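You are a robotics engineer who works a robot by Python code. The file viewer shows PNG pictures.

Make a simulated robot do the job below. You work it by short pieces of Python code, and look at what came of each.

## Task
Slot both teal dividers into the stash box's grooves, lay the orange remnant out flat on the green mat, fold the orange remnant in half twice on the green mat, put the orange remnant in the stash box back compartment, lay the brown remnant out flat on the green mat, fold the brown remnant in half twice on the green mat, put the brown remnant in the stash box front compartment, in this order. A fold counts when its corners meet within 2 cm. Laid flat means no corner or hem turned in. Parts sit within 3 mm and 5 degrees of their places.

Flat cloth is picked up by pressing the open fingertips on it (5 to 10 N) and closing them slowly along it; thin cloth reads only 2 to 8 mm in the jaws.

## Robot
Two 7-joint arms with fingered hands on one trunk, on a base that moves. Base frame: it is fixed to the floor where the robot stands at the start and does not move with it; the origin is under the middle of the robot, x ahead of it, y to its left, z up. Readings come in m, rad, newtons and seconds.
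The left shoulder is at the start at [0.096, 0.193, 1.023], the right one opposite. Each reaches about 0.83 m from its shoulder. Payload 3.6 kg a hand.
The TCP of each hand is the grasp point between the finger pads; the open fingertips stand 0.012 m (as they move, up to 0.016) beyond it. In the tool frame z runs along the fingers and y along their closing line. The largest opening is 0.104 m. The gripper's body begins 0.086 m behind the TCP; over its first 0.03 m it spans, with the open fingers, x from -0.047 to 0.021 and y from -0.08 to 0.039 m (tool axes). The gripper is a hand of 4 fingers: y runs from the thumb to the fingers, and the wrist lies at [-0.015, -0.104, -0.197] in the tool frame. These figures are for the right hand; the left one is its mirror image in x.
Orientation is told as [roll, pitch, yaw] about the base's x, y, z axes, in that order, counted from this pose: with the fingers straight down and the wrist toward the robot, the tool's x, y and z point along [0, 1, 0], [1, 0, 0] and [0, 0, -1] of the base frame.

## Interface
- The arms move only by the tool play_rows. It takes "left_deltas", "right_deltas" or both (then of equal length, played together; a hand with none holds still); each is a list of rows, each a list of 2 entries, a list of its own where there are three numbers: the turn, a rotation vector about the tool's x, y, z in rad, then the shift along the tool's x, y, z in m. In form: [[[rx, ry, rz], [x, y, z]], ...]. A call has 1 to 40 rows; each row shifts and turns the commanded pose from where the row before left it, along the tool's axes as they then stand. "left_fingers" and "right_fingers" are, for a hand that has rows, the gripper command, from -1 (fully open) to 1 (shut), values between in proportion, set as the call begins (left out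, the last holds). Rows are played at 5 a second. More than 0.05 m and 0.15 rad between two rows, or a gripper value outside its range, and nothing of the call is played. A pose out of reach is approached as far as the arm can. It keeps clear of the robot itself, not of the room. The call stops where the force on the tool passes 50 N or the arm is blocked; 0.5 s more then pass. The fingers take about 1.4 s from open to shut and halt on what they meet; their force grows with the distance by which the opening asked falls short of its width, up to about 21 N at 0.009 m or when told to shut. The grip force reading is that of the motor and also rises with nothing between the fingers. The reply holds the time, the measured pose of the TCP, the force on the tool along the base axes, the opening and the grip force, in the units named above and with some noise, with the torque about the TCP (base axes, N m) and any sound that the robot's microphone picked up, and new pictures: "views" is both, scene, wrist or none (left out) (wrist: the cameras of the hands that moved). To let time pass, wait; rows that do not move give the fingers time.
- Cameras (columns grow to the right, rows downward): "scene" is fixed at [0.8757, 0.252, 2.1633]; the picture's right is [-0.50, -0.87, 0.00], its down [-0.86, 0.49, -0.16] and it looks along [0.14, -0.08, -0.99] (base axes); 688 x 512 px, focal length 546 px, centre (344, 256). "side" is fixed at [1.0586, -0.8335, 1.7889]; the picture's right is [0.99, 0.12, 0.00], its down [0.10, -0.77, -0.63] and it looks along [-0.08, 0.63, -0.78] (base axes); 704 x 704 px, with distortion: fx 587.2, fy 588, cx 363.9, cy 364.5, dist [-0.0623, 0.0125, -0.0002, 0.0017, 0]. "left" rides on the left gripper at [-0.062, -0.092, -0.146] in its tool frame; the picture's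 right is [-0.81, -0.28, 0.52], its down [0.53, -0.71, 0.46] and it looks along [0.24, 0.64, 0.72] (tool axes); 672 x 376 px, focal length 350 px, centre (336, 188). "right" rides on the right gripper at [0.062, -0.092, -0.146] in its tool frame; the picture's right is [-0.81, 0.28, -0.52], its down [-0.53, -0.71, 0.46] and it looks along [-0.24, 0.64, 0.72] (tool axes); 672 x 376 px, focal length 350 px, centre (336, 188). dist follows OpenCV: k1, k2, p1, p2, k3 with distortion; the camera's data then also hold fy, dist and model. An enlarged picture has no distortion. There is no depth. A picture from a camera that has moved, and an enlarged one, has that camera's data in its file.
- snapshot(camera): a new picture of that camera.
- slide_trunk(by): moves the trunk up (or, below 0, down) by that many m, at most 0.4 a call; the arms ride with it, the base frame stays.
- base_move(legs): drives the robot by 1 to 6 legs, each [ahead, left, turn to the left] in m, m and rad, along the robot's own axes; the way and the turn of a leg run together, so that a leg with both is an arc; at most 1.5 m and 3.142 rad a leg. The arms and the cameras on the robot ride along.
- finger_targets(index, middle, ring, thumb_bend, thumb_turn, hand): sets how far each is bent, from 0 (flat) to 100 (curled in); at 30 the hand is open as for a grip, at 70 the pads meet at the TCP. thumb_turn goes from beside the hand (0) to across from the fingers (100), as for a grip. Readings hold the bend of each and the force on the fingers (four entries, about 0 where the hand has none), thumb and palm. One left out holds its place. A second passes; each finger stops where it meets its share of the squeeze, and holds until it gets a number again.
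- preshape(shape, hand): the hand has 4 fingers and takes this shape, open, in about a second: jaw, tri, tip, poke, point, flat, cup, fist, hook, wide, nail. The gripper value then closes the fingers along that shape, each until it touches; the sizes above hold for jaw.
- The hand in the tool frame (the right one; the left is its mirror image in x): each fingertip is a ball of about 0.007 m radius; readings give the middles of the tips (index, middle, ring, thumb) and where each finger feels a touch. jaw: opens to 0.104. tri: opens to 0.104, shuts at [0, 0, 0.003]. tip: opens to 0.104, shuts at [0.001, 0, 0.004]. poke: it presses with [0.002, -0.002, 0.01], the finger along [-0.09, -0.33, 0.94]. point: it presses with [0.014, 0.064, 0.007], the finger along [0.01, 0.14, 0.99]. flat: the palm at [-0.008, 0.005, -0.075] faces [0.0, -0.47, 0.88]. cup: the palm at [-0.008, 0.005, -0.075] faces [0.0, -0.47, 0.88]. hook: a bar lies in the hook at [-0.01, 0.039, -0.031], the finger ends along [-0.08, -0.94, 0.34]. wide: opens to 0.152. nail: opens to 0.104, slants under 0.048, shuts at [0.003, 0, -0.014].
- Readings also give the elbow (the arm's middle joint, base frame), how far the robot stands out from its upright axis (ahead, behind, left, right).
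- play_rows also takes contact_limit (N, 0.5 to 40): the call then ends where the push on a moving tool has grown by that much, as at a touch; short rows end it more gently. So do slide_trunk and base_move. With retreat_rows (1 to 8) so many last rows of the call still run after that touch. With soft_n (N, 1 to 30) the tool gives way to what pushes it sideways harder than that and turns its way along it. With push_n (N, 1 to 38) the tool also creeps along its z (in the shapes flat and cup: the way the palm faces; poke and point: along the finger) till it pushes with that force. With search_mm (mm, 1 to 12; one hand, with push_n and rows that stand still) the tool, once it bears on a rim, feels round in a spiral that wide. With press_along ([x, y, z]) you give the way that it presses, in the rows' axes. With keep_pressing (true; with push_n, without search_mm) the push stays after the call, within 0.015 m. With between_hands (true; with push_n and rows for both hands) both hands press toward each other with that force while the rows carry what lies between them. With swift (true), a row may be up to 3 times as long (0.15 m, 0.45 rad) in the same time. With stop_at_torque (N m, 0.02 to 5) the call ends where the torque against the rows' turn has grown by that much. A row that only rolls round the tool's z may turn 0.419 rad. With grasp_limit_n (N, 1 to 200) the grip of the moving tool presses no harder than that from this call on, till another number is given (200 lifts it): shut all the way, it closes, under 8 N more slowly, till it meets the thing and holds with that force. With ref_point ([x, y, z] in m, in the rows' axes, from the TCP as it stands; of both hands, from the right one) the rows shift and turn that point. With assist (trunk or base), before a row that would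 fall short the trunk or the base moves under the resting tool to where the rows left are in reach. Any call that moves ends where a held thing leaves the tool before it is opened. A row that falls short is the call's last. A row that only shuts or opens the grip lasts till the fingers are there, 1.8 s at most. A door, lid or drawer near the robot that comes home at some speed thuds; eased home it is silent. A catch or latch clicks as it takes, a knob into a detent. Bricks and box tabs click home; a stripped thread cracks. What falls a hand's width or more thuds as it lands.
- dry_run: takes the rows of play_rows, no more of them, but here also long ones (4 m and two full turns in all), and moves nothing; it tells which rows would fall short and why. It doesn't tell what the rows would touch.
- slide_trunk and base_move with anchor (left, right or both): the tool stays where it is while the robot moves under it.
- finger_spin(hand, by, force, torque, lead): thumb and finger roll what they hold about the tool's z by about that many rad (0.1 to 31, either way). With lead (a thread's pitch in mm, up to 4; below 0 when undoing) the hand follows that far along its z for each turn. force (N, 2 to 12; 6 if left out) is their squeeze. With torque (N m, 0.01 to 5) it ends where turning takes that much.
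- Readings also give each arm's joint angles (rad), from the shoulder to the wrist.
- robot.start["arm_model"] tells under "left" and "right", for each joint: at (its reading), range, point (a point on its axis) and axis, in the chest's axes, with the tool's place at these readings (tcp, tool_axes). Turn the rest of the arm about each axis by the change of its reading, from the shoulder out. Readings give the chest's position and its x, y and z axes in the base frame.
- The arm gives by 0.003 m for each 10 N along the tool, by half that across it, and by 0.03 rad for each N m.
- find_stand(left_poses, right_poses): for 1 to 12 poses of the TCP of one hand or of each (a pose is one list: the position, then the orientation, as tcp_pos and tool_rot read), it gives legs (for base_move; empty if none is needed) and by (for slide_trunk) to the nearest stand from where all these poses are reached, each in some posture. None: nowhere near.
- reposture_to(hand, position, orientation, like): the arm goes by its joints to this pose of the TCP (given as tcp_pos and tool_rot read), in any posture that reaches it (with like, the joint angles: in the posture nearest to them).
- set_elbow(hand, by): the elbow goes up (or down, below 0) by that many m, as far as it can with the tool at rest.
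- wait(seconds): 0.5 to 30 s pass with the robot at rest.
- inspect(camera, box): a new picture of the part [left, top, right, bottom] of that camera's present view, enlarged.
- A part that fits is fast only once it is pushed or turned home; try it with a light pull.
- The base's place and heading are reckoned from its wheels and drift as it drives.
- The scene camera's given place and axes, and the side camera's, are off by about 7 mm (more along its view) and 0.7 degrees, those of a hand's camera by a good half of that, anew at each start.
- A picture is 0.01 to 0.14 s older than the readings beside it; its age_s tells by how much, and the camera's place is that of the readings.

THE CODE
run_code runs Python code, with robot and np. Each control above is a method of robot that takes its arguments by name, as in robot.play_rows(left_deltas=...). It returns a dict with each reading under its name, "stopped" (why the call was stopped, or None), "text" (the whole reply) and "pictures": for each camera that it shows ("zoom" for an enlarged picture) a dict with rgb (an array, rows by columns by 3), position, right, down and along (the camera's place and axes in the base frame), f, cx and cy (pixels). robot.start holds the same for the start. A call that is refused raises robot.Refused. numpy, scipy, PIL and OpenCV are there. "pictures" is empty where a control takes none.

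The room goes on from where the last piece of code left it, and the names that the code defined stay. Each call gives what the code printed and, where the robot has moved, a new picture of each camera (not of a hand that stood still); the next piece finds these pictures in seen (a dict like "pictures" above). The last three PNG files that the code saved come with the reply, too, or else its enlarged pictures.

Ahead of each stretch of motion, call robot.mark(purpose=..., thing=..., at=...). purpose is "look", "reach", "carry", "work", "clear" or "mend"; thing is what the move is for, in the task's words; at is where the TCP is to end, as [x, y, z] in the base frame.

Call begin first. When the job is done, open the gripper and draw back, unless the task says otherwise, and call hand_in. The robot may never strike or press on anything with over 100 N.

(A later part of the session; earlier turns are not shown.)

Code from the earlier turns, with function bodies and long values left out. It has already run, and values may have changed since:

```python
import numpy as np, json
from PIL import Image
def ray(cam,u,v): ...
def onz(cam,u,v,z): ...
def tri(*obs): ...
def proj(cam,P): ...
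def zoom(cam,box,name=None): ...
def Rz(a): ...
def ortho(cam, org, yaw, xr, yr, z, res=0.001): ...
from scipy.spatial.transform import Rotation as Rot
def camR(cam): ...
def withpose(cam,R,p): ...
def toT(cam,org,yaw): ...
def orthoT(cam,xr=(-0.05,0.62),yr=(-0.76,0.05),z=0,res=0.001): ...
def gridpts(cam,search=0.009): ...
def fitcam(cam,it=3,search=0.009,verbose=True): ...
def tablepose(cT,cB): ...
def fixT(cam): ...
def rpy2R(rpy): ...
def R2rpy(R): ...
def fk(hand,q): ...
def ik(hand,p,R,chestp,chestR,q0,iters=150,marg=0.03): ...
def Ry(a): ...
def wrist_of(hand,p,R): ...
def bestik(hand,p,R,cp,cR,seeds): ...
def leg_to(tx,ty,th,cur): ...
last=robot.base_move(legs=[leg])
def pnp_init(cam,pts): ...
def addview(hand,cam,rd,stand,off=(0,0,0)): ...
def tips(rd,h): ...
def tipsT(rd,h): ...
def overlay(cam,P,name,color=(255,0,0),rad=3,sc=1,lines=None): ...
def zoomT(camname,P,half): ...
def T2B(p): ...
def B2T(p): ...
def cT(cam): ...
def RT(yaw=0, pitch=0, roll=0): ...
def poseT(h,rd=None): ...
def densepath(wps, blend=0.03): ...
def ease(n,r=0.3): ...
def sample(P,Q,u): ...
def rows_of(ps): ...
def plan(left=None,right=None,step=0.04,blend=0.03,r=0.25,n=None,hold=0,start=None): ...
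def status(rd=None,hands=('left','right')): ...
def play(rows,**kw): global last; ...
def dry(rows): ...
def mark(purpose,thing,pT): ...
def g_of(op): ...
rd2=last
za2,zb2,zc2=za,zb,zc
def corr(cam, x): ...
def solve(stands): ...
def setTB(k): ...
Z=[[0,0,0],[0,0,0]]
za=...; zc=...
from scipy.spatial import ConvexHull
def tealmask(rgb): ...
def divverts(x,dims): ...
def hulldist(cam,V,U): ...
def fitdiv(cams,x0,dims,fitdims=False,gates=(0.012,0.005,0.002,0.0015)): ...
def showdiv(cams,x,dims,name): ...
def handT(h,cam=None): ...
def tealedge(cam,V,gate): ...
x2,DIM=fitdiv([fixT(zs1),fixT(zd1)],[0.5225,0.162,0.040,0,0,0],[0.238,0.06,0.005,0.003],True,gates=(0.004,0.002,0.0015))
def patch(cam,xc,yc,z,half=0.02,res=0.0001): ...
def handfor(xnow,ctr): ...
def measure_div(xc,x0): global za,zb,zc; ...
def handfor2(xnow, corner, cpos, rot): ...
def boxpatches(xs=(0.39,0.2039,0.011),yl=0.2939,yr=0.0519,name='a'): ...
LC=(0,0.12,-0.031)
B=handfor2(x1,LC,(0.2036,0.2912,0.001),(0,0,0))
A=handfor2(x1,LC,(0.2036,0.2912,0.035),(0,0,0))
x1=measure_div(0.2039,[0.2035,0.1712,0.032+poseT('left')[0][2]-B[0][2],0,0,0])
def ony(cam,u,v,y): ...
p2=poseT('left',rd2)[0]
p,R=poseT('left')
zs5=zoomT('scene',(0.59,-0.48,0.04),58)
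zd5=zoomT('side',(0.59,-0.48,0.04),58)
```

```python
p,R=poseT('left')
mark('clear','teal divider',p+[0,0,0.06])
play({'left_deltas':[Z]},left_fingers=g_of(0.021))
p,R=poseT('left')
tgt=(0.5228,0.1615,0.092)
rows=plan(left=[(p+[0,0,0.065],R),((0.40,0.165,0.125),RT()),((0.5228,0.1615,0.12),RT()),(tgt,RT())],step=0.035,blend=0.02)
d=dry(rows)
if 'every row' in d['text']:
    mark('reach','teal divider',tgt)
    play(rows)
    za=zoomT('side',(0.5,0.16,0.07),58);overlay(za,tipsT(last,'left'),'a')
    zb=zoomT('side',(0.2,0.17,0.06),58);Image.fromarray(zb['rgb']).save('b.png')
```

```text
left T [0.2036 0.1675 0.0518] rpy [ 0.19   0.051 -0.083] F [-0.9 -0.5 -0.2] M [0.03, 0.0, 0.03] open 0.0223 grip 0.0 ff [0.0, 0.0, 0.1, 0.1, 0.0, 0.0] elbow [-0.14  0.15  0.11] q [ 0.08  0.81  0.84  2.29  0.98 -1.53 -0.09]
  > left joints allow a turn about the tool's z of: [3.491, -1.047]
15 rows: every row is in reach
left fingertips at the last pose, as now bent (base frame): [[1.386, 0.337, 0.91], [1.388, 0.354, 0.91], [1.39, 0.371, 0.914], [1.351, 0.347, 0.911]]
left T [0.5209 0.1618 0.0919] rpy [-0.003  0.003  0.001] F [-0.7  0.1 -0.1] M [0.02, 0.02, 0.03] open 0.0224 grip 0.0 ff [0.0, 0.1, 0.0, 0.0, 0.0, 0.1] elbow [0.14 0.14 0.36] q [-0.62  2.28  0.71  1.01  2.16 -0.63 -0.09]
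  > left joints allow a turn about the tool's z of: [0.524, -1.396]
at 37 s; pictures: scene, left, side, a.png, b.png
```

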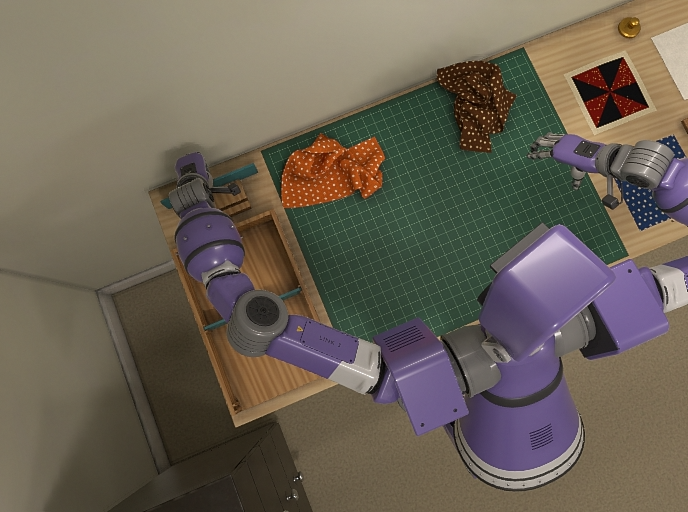

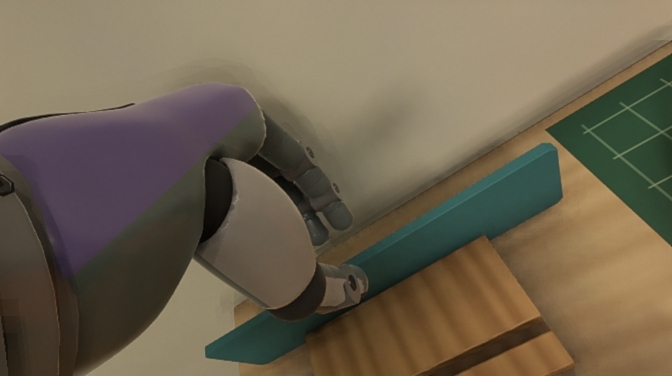

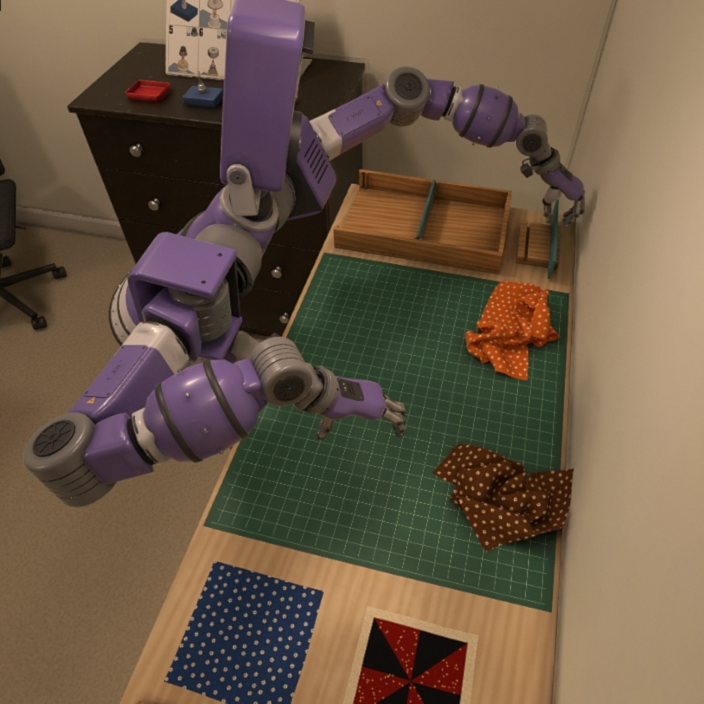

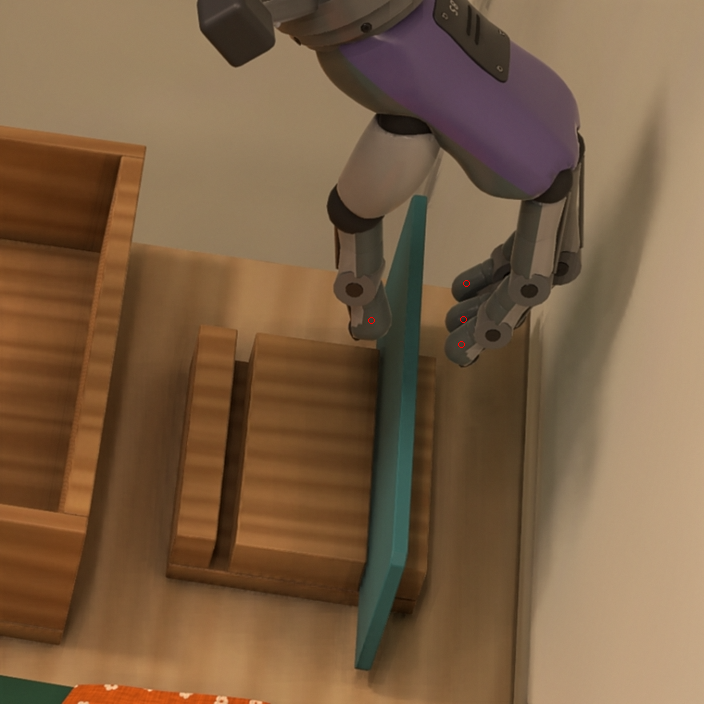

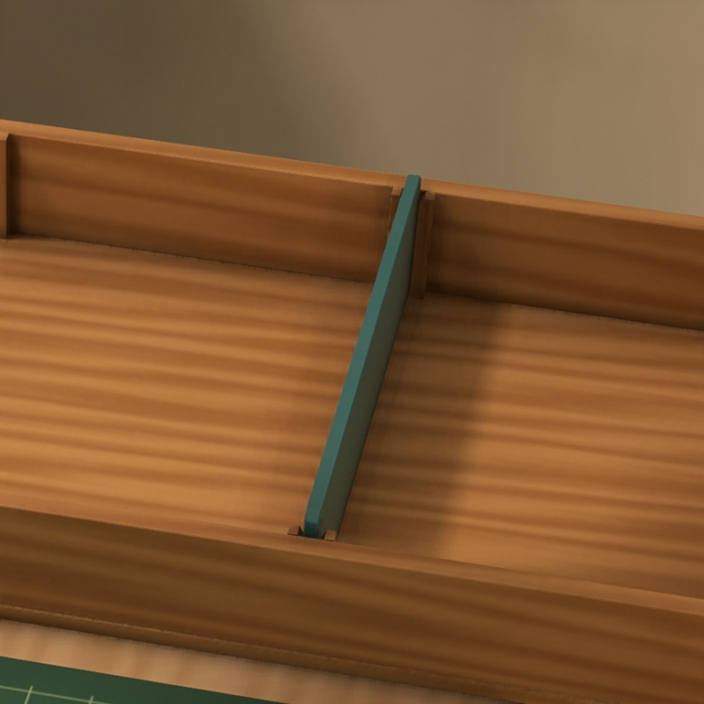

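```python
print('top left',ony(zb,414,176,0.2875),'top right',ony(zb,313,515,0.0545))
boxpatches(xs=(0.2039,0.011),yl=0.2915,yr=0.0495,name='a')
tgt=(0.5228,0.1615,0.049)
mark('reach','teal divider',tgt)
play(plan(left=[(tgt,RT(-0.04))],step=0.012),contact_limit=6)
if not last['stopped']:
    play({'left_deltas':[Z]},left_fingers=1);print(last['left_fingertips'])
```

```text
top left [0.2033 0.2875 0.0698] top right [0.2038 0.0545 0.0675]
left T [0.5246 0.1616 0.0492] rpy [ 0.007 -0.001 -0.036] F [-0.   0.9 -0.1] M [-0.03, 0.02, -0.02] open 0.0224 grip 0.1 ff [0.0, 0.0, 0.0, 0.0, 0.0, 0.0] elbow [0.15 0.13 0.34] q [-0.74  2.29  0.77  0.96  2.19 -0.57 -0.18]
  > left joints allow a turn about the tool's z of: [0.349, -1.396]
left T [0.5245 0.1615 0.0491] rpy [ 0.007 -0.003 -0.037] F [0.3 0.6 0. ] M [-0.01, 0.0, -0.05] open 0.0026 grip 20.5 ff [12.1, 5.6, 2.3, 0.0, 18.0, 0.0] elbow [0.15 0.13 0.34] q [-0.74  2.29  0.77  0.96  2.19 -0.57 -0.18]
  > left_touch: [[-0.0019, 0.002, 0.004], [0.0098, 0.0007, 0.0027], [0.0276, -0.0019, 0.0], [-0.0001, -0.0038, 0.0023]]
  > left joints allow a turn about the tool's z of: [0.349, -1.396]
[[-0.0021, 0.0063, 0.0042], [0.0105, 0.0052, 0.0035], [0.0277, 0.0028, -0.0007], [-0.0013, -0.0086, 0.002]]
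at 41 s; pictures: scene, left, side, a.png
```

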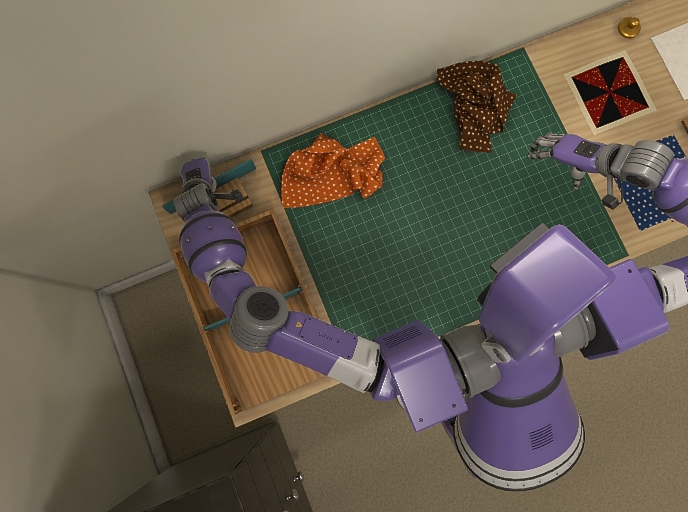

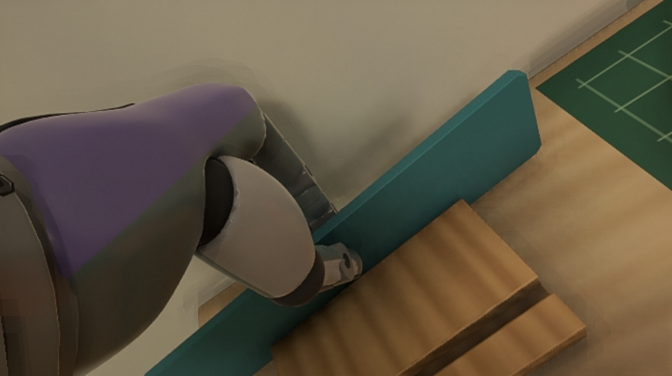

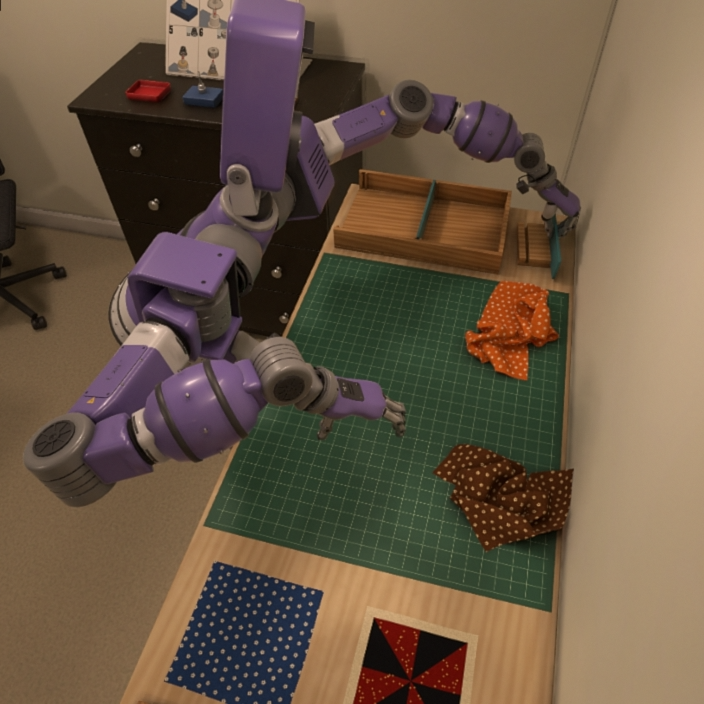

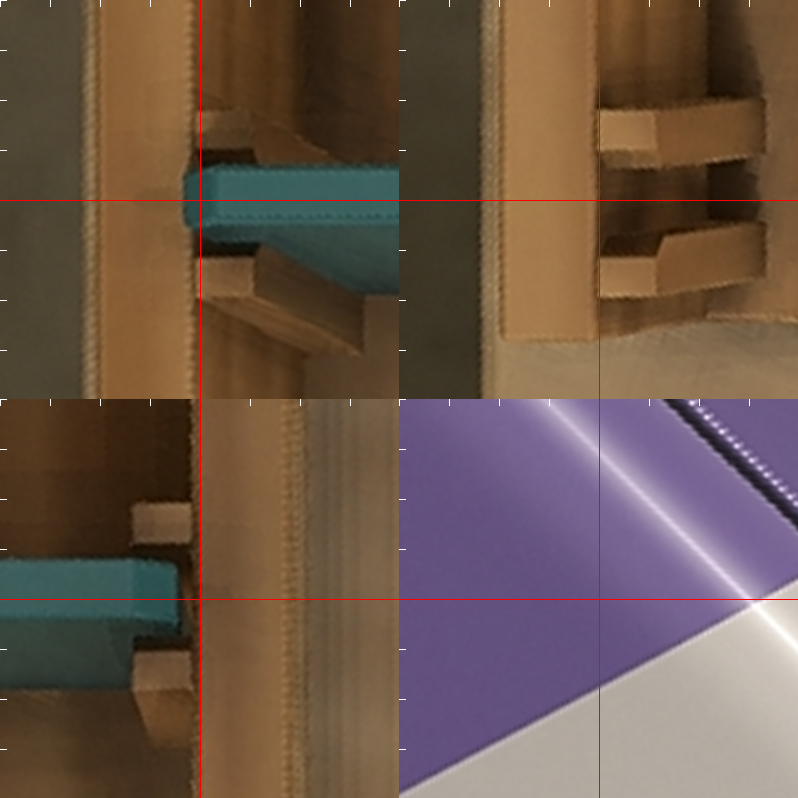

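```python
def measure_div(xc,x0,hand=True,gates=(0.006,0.003,0.002,0.0015),show=True):
    global za,zb,zc
    za=zoomT('side',(xc,0.17,0.08),58);zb=zoomT('scene',(xc,0.06,0.08),58);zc=zoomT('scene',(xc,0.28,0.08),58)
    x,_=fitdiv([za,zb,zc],x0,DIM,gates=gates)
    if show:
        showdiv([za],x,DIM,'a');showdiv([zb,zc],x,DIM,'b')
    if hand and show:
        zl=robot.inspect(camera='left',box=[440,60,672,250])['pictures']['zoom']
        zl3=robot.inspect(camera='left',box=[100,250,350,376])['pictures']['zoom']
        ims=[overlay(handT('left',z),[],None,lines=[divverts(x,DIM)[np.r_[ConvexHull(proj(handT('left',z),divverts(x,DIM))).vertices]],np.array([[0,0.0495,0.06],[0.405,0.0503,0.06]])]) for z in(zl,zl3)]
        Image.fromarray(np.concatenate([np.array(i) for i in ims],0)).save('c.png')
    Rd=Rot.from_euler('xyz',x[3:6]).as_matrix()
    print('bottom corners',x[:3]+Rd@[0,0.12,-0.031],x[:3]+Rd@[0,-0.12,-0.031])
    return x
x1=measure_div(0.52,[0.523,0.1626,0.040,0,0,np.radians(5)],gates=(0.01,0.006,0.003,0.002,0.0015))
```

```text
div [0.5226 0.1632 0.0387] [0.22 1.13 6.56] dims [0.2399 0.0619 0.0052 0.0036] med mm 0.04 [48, 125, 70]
bottom corners [0.5083 0.2825 0.0082] [0.5357 0.0441 0.0072]
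at 41 s; pictures: a.png, b.png, c.png
```

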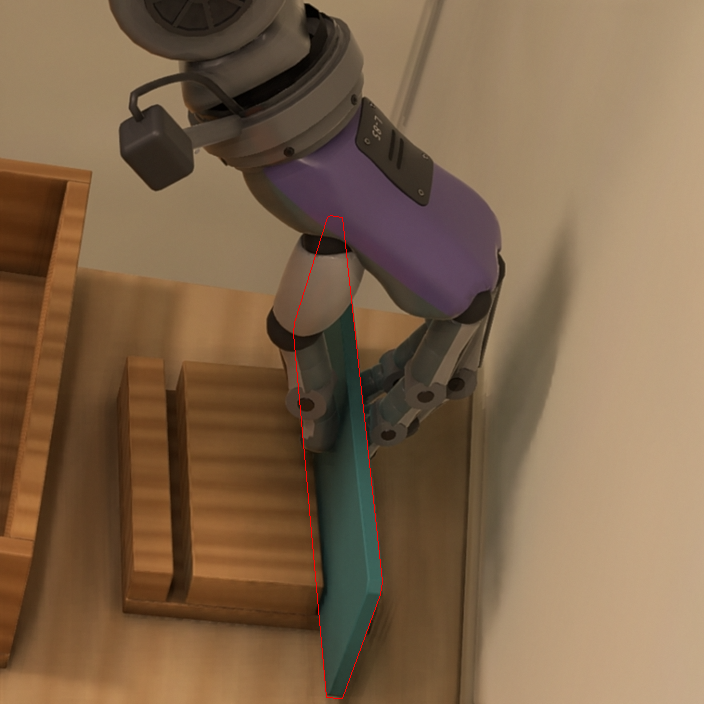

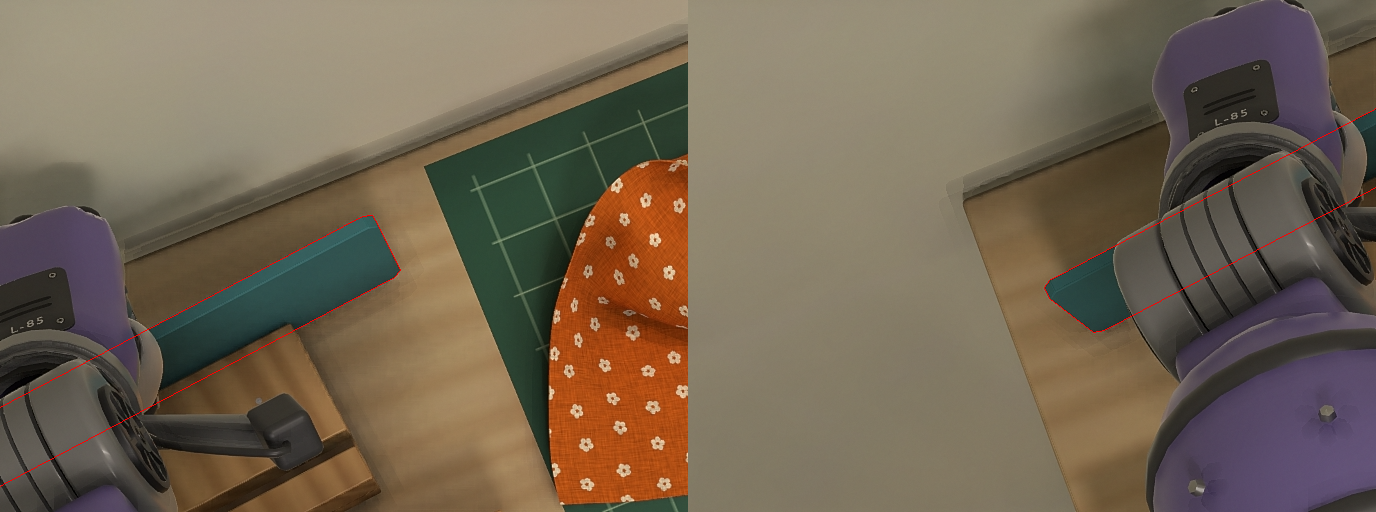

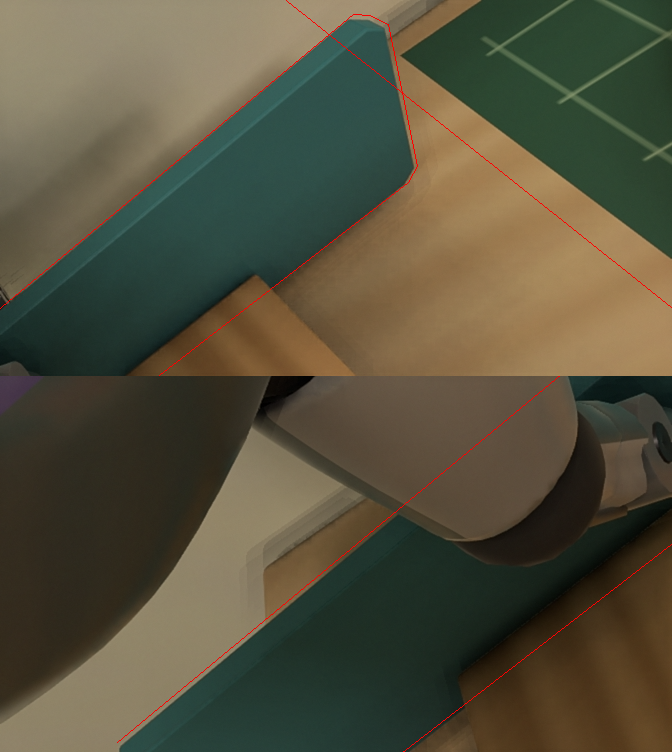

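```python
p,R=poseT('left')
A=handfor2(x1,LC,(0.0107,0.2885,0.068),(np.radians(-3),0,0))
rows=plan(left=[(p+[0,0,0.06],R),((p[0]-0.03,p[1],0.145),R),((0.03,A[0][1],0.145),A[1]),A],step=0.028,blend=0.02)
d=dry(rows)
if 'every row' in d['text']:
    mark('carry','teal divider',A[0])
    play(rows)
    x1=measure_div(0.011,[0.011,0.170,0.105,np.radians(-3),0,0],gates=(0.01,0.006,0.003,0.002,0.0015))
```

```text
27 rows: every row is in reach
left fingertips at the last pose, as now bent (base frame): [[0.87, 0.415, 0.934], [0.872, 0.427, 0.934], [0.875, 0.444, 0.936], [0.855, 0.419, 0.935]]
left T [0.0122 0.1695 0.117 ] rpy [-0.05  -0.031 -0.151] F [-0.5  0.5 -0.8] M [-0.01, -0.01, 0.0] open 0.0008 grip 20.9 ff [11.5, 3.4, 3.9, 0.0, 18.6, 0.1] elbow [-0.29  0.08  0.14] q [-0.37  0.46  1.66  2.3   1.77 -1.67 -0.47]
  > left_touch: [[-0.0078, 0.0029, 0.0042], [0.0088, 0.0002, 0.0032], [0.0276, -0.0025, -0.0001], [0.0031, -0.0052, 0.0019]]
  > left joints allow a turn about the tool's z of: [2.269, -0.524]
div [0.0107 0.1743 0.1038] [-0.89  0.98 -1.13] dims [0.2399 0.0619 0.0052 0.0036] med mm 0.05 [77, 154, 132]
bottom corners [0.0125 0.2938 0.071 ] [0.0079 0.0539 0.0747]
at 47 s; pictures: scene, left, side, a.png, b.png, c.png
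```

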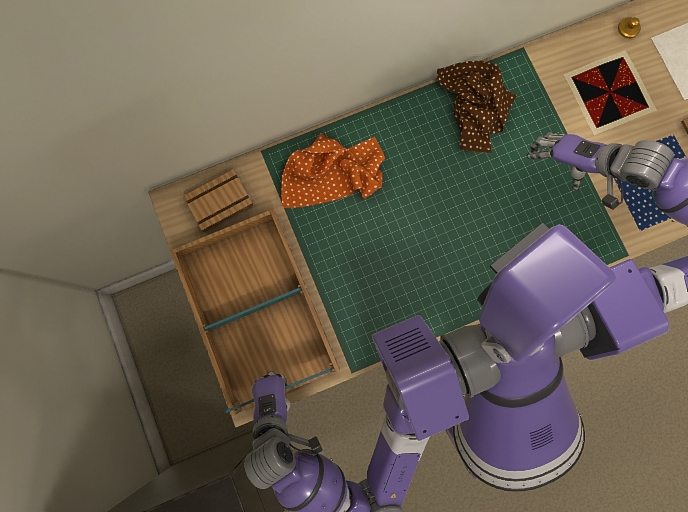

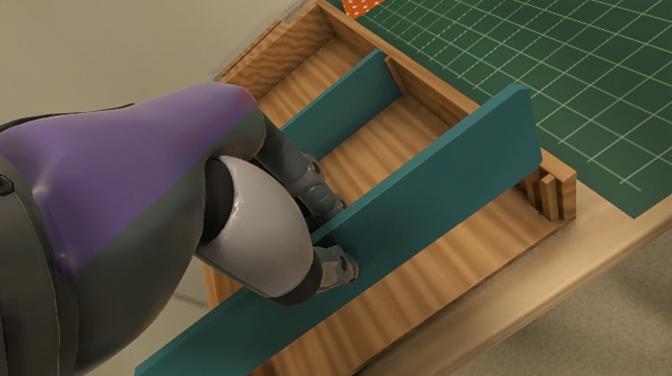

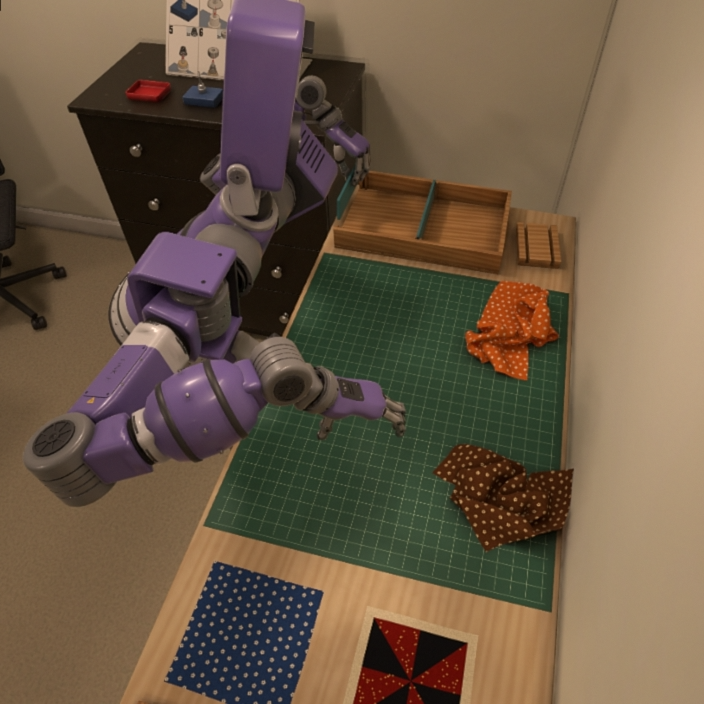

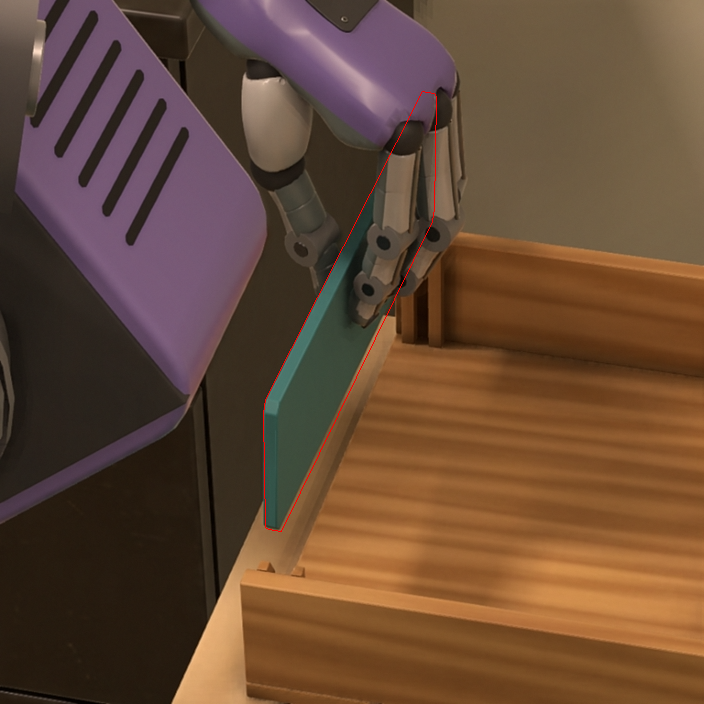

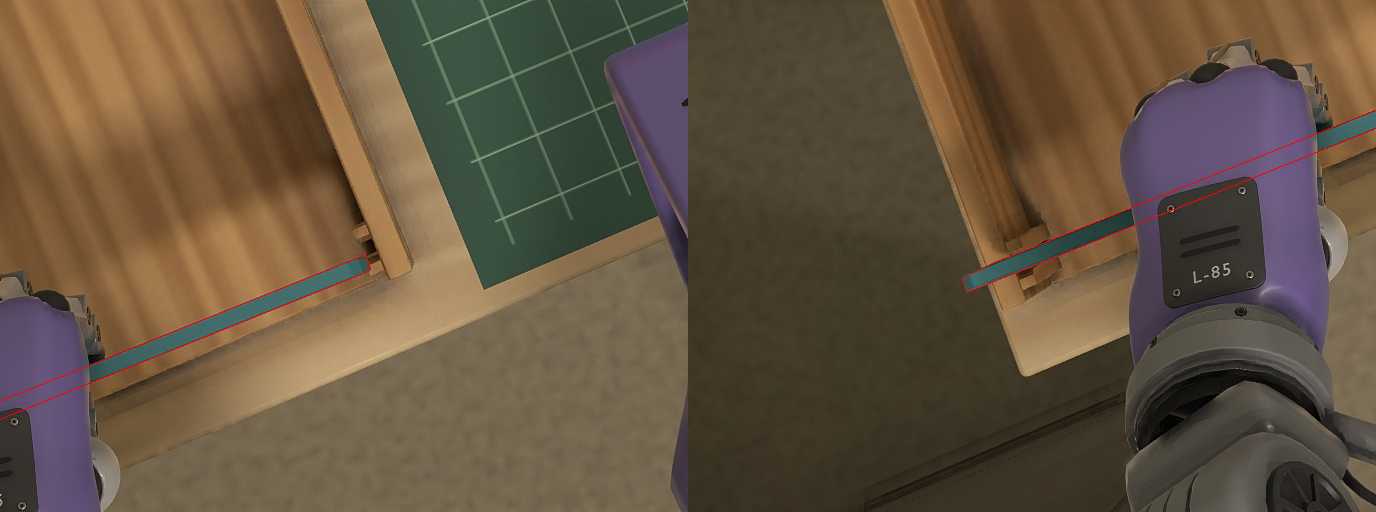

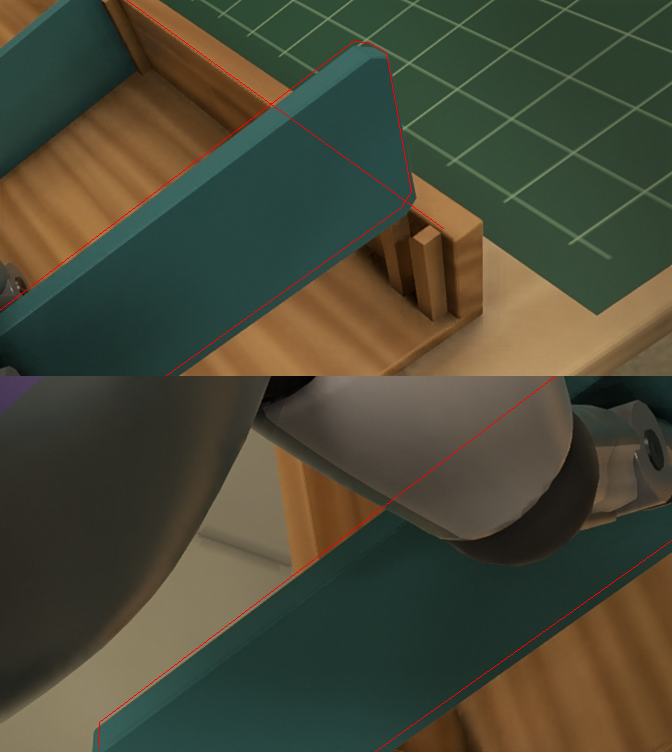

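```python
A=handfor2(x1,LC,(0.0107,0.2893,0.0625),(np.radians(-3.3),0,np.radians(0.15)))
mark('carry','teal divider',A[0])
play(plan(left=[A],n=3))
x1=measure_div(0.011,[0.011,0.171,0.1,np.radians(-3.3),0,0],hand=False)
```

```text
left T [0.0137 0.1673 0.113 ] rpy [-0.092 -0.057 -0.128] F [-0.1 -0.3 -0.5] M [-0.01, 0.01, 0.01] open 0.0009 grip 20.6 ff [13.7, 2.5, 4.5, 0.1, 20.7, 0.0] elbow [-0.28  0.07  0.13] q [-0.36  0.45  1.65  2.28  1.78 -1.66 -0.45]
  > left_touch: [[-0.011, 0.0015, 0.0034], [0.0105, 0.0003, 0.0035], [0.0281, -0.0022, -0.0009], [-0.0002, -0.006, 0.0028]]
  > left joints allow a turn about the tool's z of: [2.269, -0.524]
div [0.0116 0.1698 0.1013] [-5.18  0.26 -1.74] dims [0.2399 0.0619 0.0052 0.0036] med mm 0.07 [73, 161, 107]
bottom corners [0.0149 0.2864 0.0596] [0.0078 0.0475 0.0813]
at 48 s; pictures: scene, left, side, a.png, b.png
```

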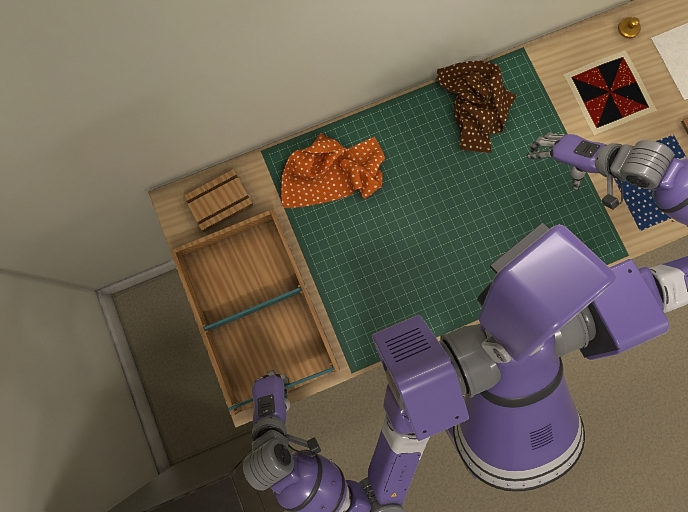

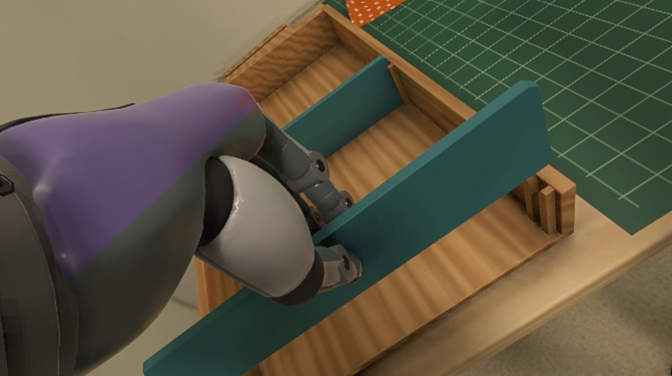

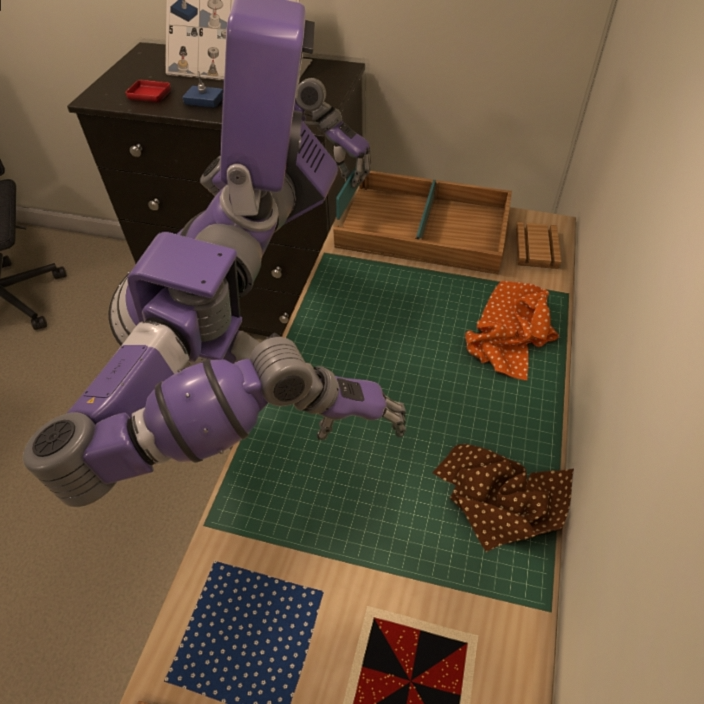

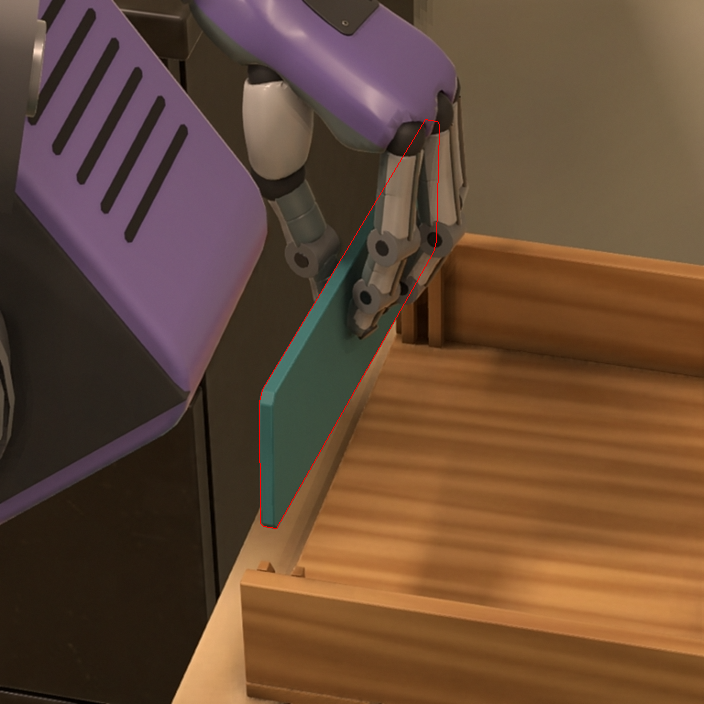

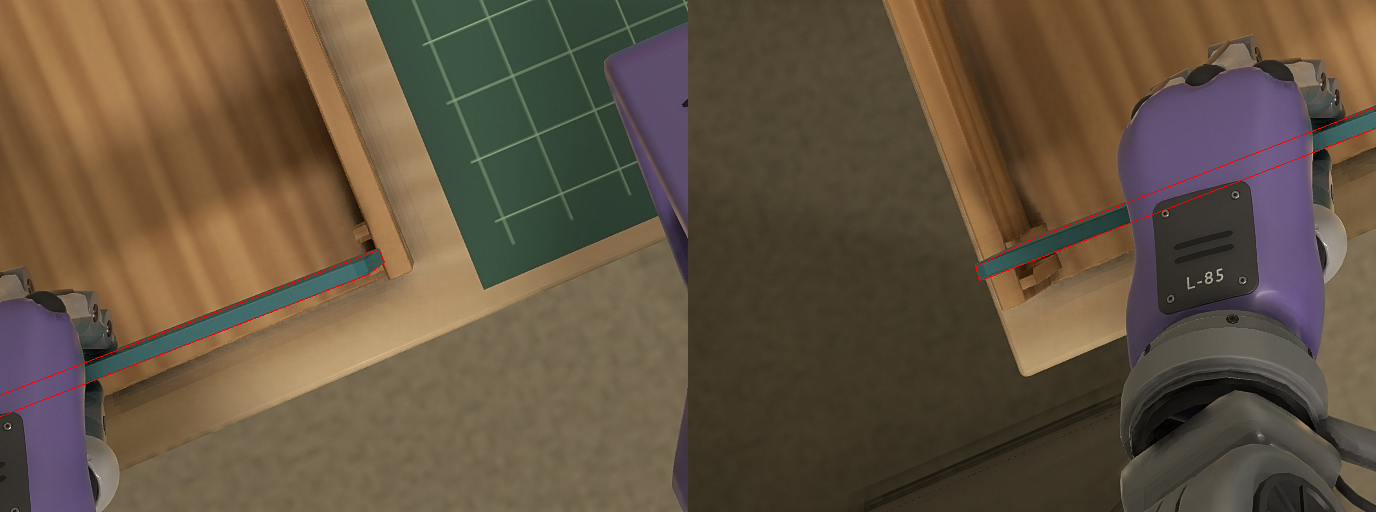

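```python
A=handfor2(x1,LC,(0.0105,0.2885,0.061),(np.radians(-4.2),0,np.radians(0.15)))
B=handfor2(x1,LC,(0.0105,0.2888,0.0495),(np.radians(-3.8),0,np.radians(0.15)))
mark('work','teal divider',B[0])
play(plan(left=[A,B],step=0.004,r=0,blend=0),contact_limit=3)
x1=measure_div(0.011,[0.011,0.171,0.0885,np.radians(-3.8),0,0],hand=False,gates=(0.01,0.006,0.003,0.002,0.0015))
```

```text
left T [0.01   0.1685 0.1012] rpy [-0.063 -0.053 -0.096] F [-0.1  0.3 -0.1] M [-0.02, -0.01, 0.01] open 0.0007 grip 21.2 ff [14.0, 4.2, 0.4, 0.0, 15.9, 0.0] elbow [-0.29  0.06  0.13] q [-0.35  0.4   1.62  2.31  1.72 -1.63 -0.47]
  > left_touch: [[-0.0023, 0.0037, 0.0036], [0.0069, 0.0021, 0.004], [0.025, -0.0056, -0.0014], [-0.0009, -0.0042, 0.0033]]
  > left joints allow a turn about the tool's z of: [2.443, -0.524]
div [0.0115 0.1615 0.0964] [-0.    3.66 13.92] dims [0.2399 0.0619 0.0052 0.0036] med mm 0.04 [118, 148, 74]
bottom corners [-0.0193  0.2775  0.0654] [0.0385 0.0446 0.0654]
at 50 s; pictures: scene, left, side, a.png, b.png
```

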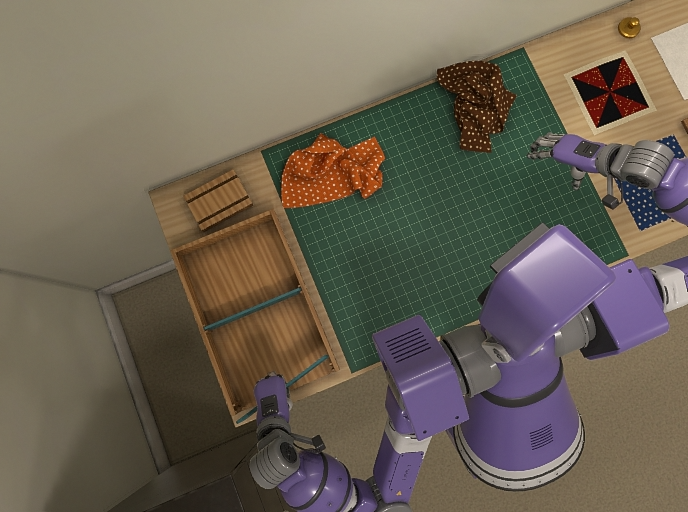

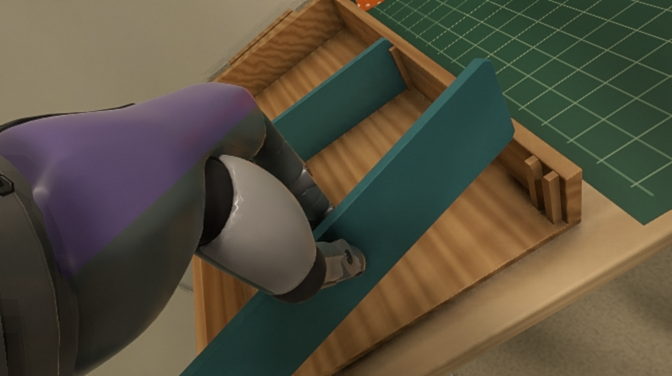

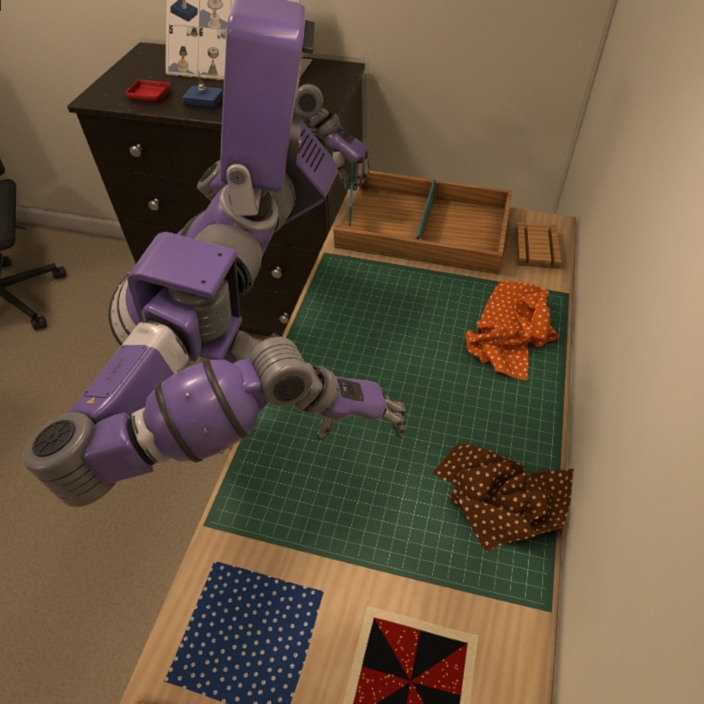

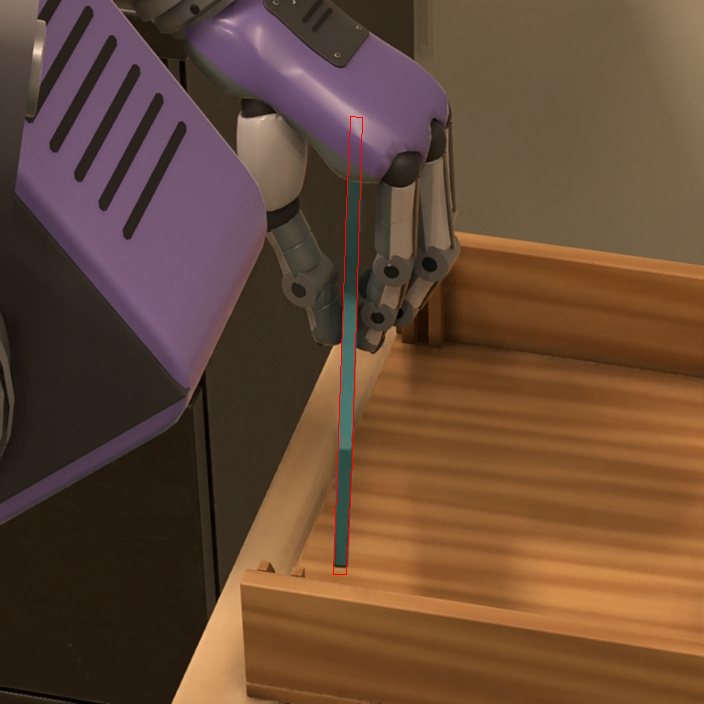

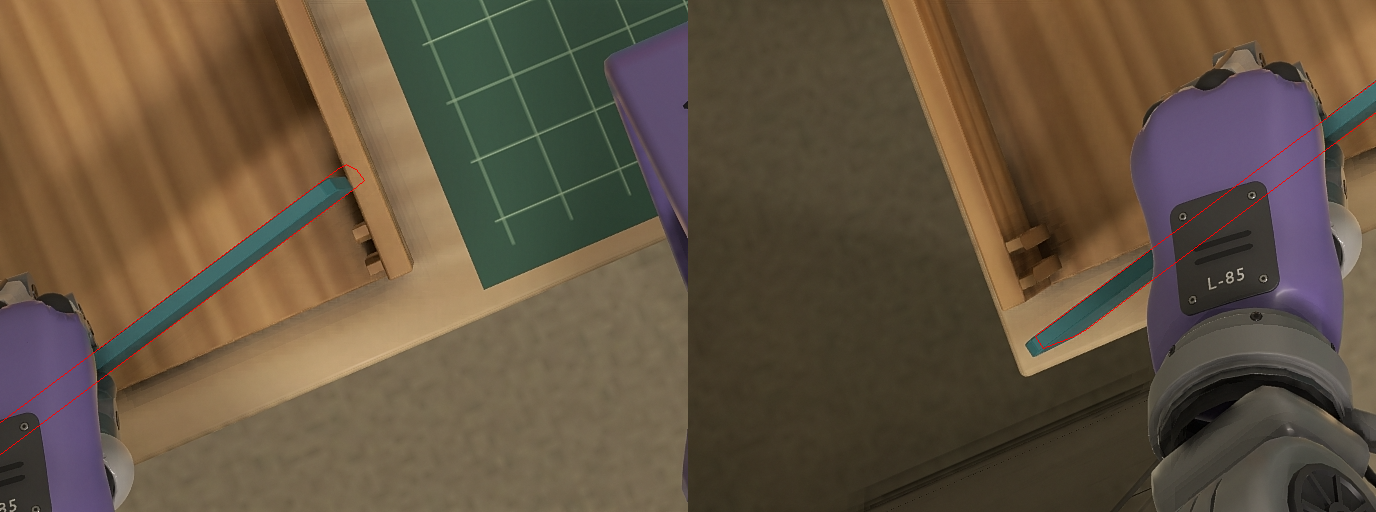

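```python
p,R=poseT('left');A=(p+[0,0,0.016],R)
mark('mend','teal divider',A[0])
play(plan(left=[A],n=2),grasp_limit_n=10)
print(last['left_fingertips'],last['left_bend'])
for k in range(4):
    last=robot.wait(seconds=0.5);print(last['t'],last['left_fingertips'],last['left_finger forces'],last['left_bend'])
x1=measure_div(0.011,[0.011,0.169,0.105,np.radians(-3),0.05,np.radians(14)],hand=False,gates=(0.02,0.01,0.006,0.003,0.002,0.0015))
```

```text
left T [0.0115 0.1684 0.116 ] rpy [-0.061 -0.054 -0.093] F [0.4 0.3 0. ] M [-0.01, -0.01, 0.0] open 0.0019 grip 10.6 ff [8.2, 0.6, 2.2, 0.0, 11.1, 0.1] elbow [-0.29  0.07  0.14] q [-0.37  0.44  1.67  2.31  1.76 -1.65 -0.43]
  > left_touch: [[-0.0062, 0.0021, 0.0042], [0.0098, -0.0006, 0.003], [0.0268, -0.0039, -0.0003], [-0.0008, -0.0046, 0.0025]]
  > left joints allow a turn about the tool's z of: [2.269, -0.524]
[[-0.0068, 0.0054, 0.004], [0.0111, 0.005, 0.0042], [0.0279, 0.0022, 0.0002], [-0.0018, -0.01, 0.0037]] [70.0, 70.0, 71.0, 67.0, 100.0]
51.6 [[-0.0058, 0.0065, 0.0039], [0.011, 0.0044, 0.003], [0.0279, 0.0022, 0.0002], [-0.0004, -0.0108, 0.0034]] [6.4, 1.1, 2.0, 0.1, 9.3, 0.0] [70.0, 71.0, 71.0, 67.0, 100.0]
52.1 [[-0.0055, 0.0061, 0.0049], [0.011, 0.0044, 0.003], [0.0279, 0.0022, 0.0002], [-0.0004, -0.0108, 0.0034]] [6.4, 1.0, 2.2, 0.0, 9.6, 0.0] [70.0, 71.0, 72.0, 67.0, 100.0]
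52.6 [[-0.0059, 0.0055, 0.0046], [0.011, 0.0044, 0.003], [0.0271, 0.0015, 0.0001], [-0.0004, -0.0108, 0.0034]] [5.9, 0.6, 2.5, 0.0, 9.2, 0.0] [70.0, 71.0, 72.0, 68.0, 100.0]
53.1 [[-0.0059, 0.0055, 0.0046], [0.0103, 0.0043, 0.0035], [0.0271, 0.0015, 0.0001], [-0.0004, -0.0108, 0.0034]] [5.9, 0.6, 2.5, 0.0, 9.0, 0.0] [70.0, 71.0, 72.0, 68.0, 100.0]
div [0.0103 0.1679 0.1391] [-6.47  0.04  3.87] dims [0.2399 0.0619 0.0052 0.0036] med mm 0.04 [17, 139, 80]
bottom corners [0.0025 0.2834 0.0948] [0.0186 0.0455 0.1218]
at 53 s; pictures: scene, left, side, a.png, b.png
```

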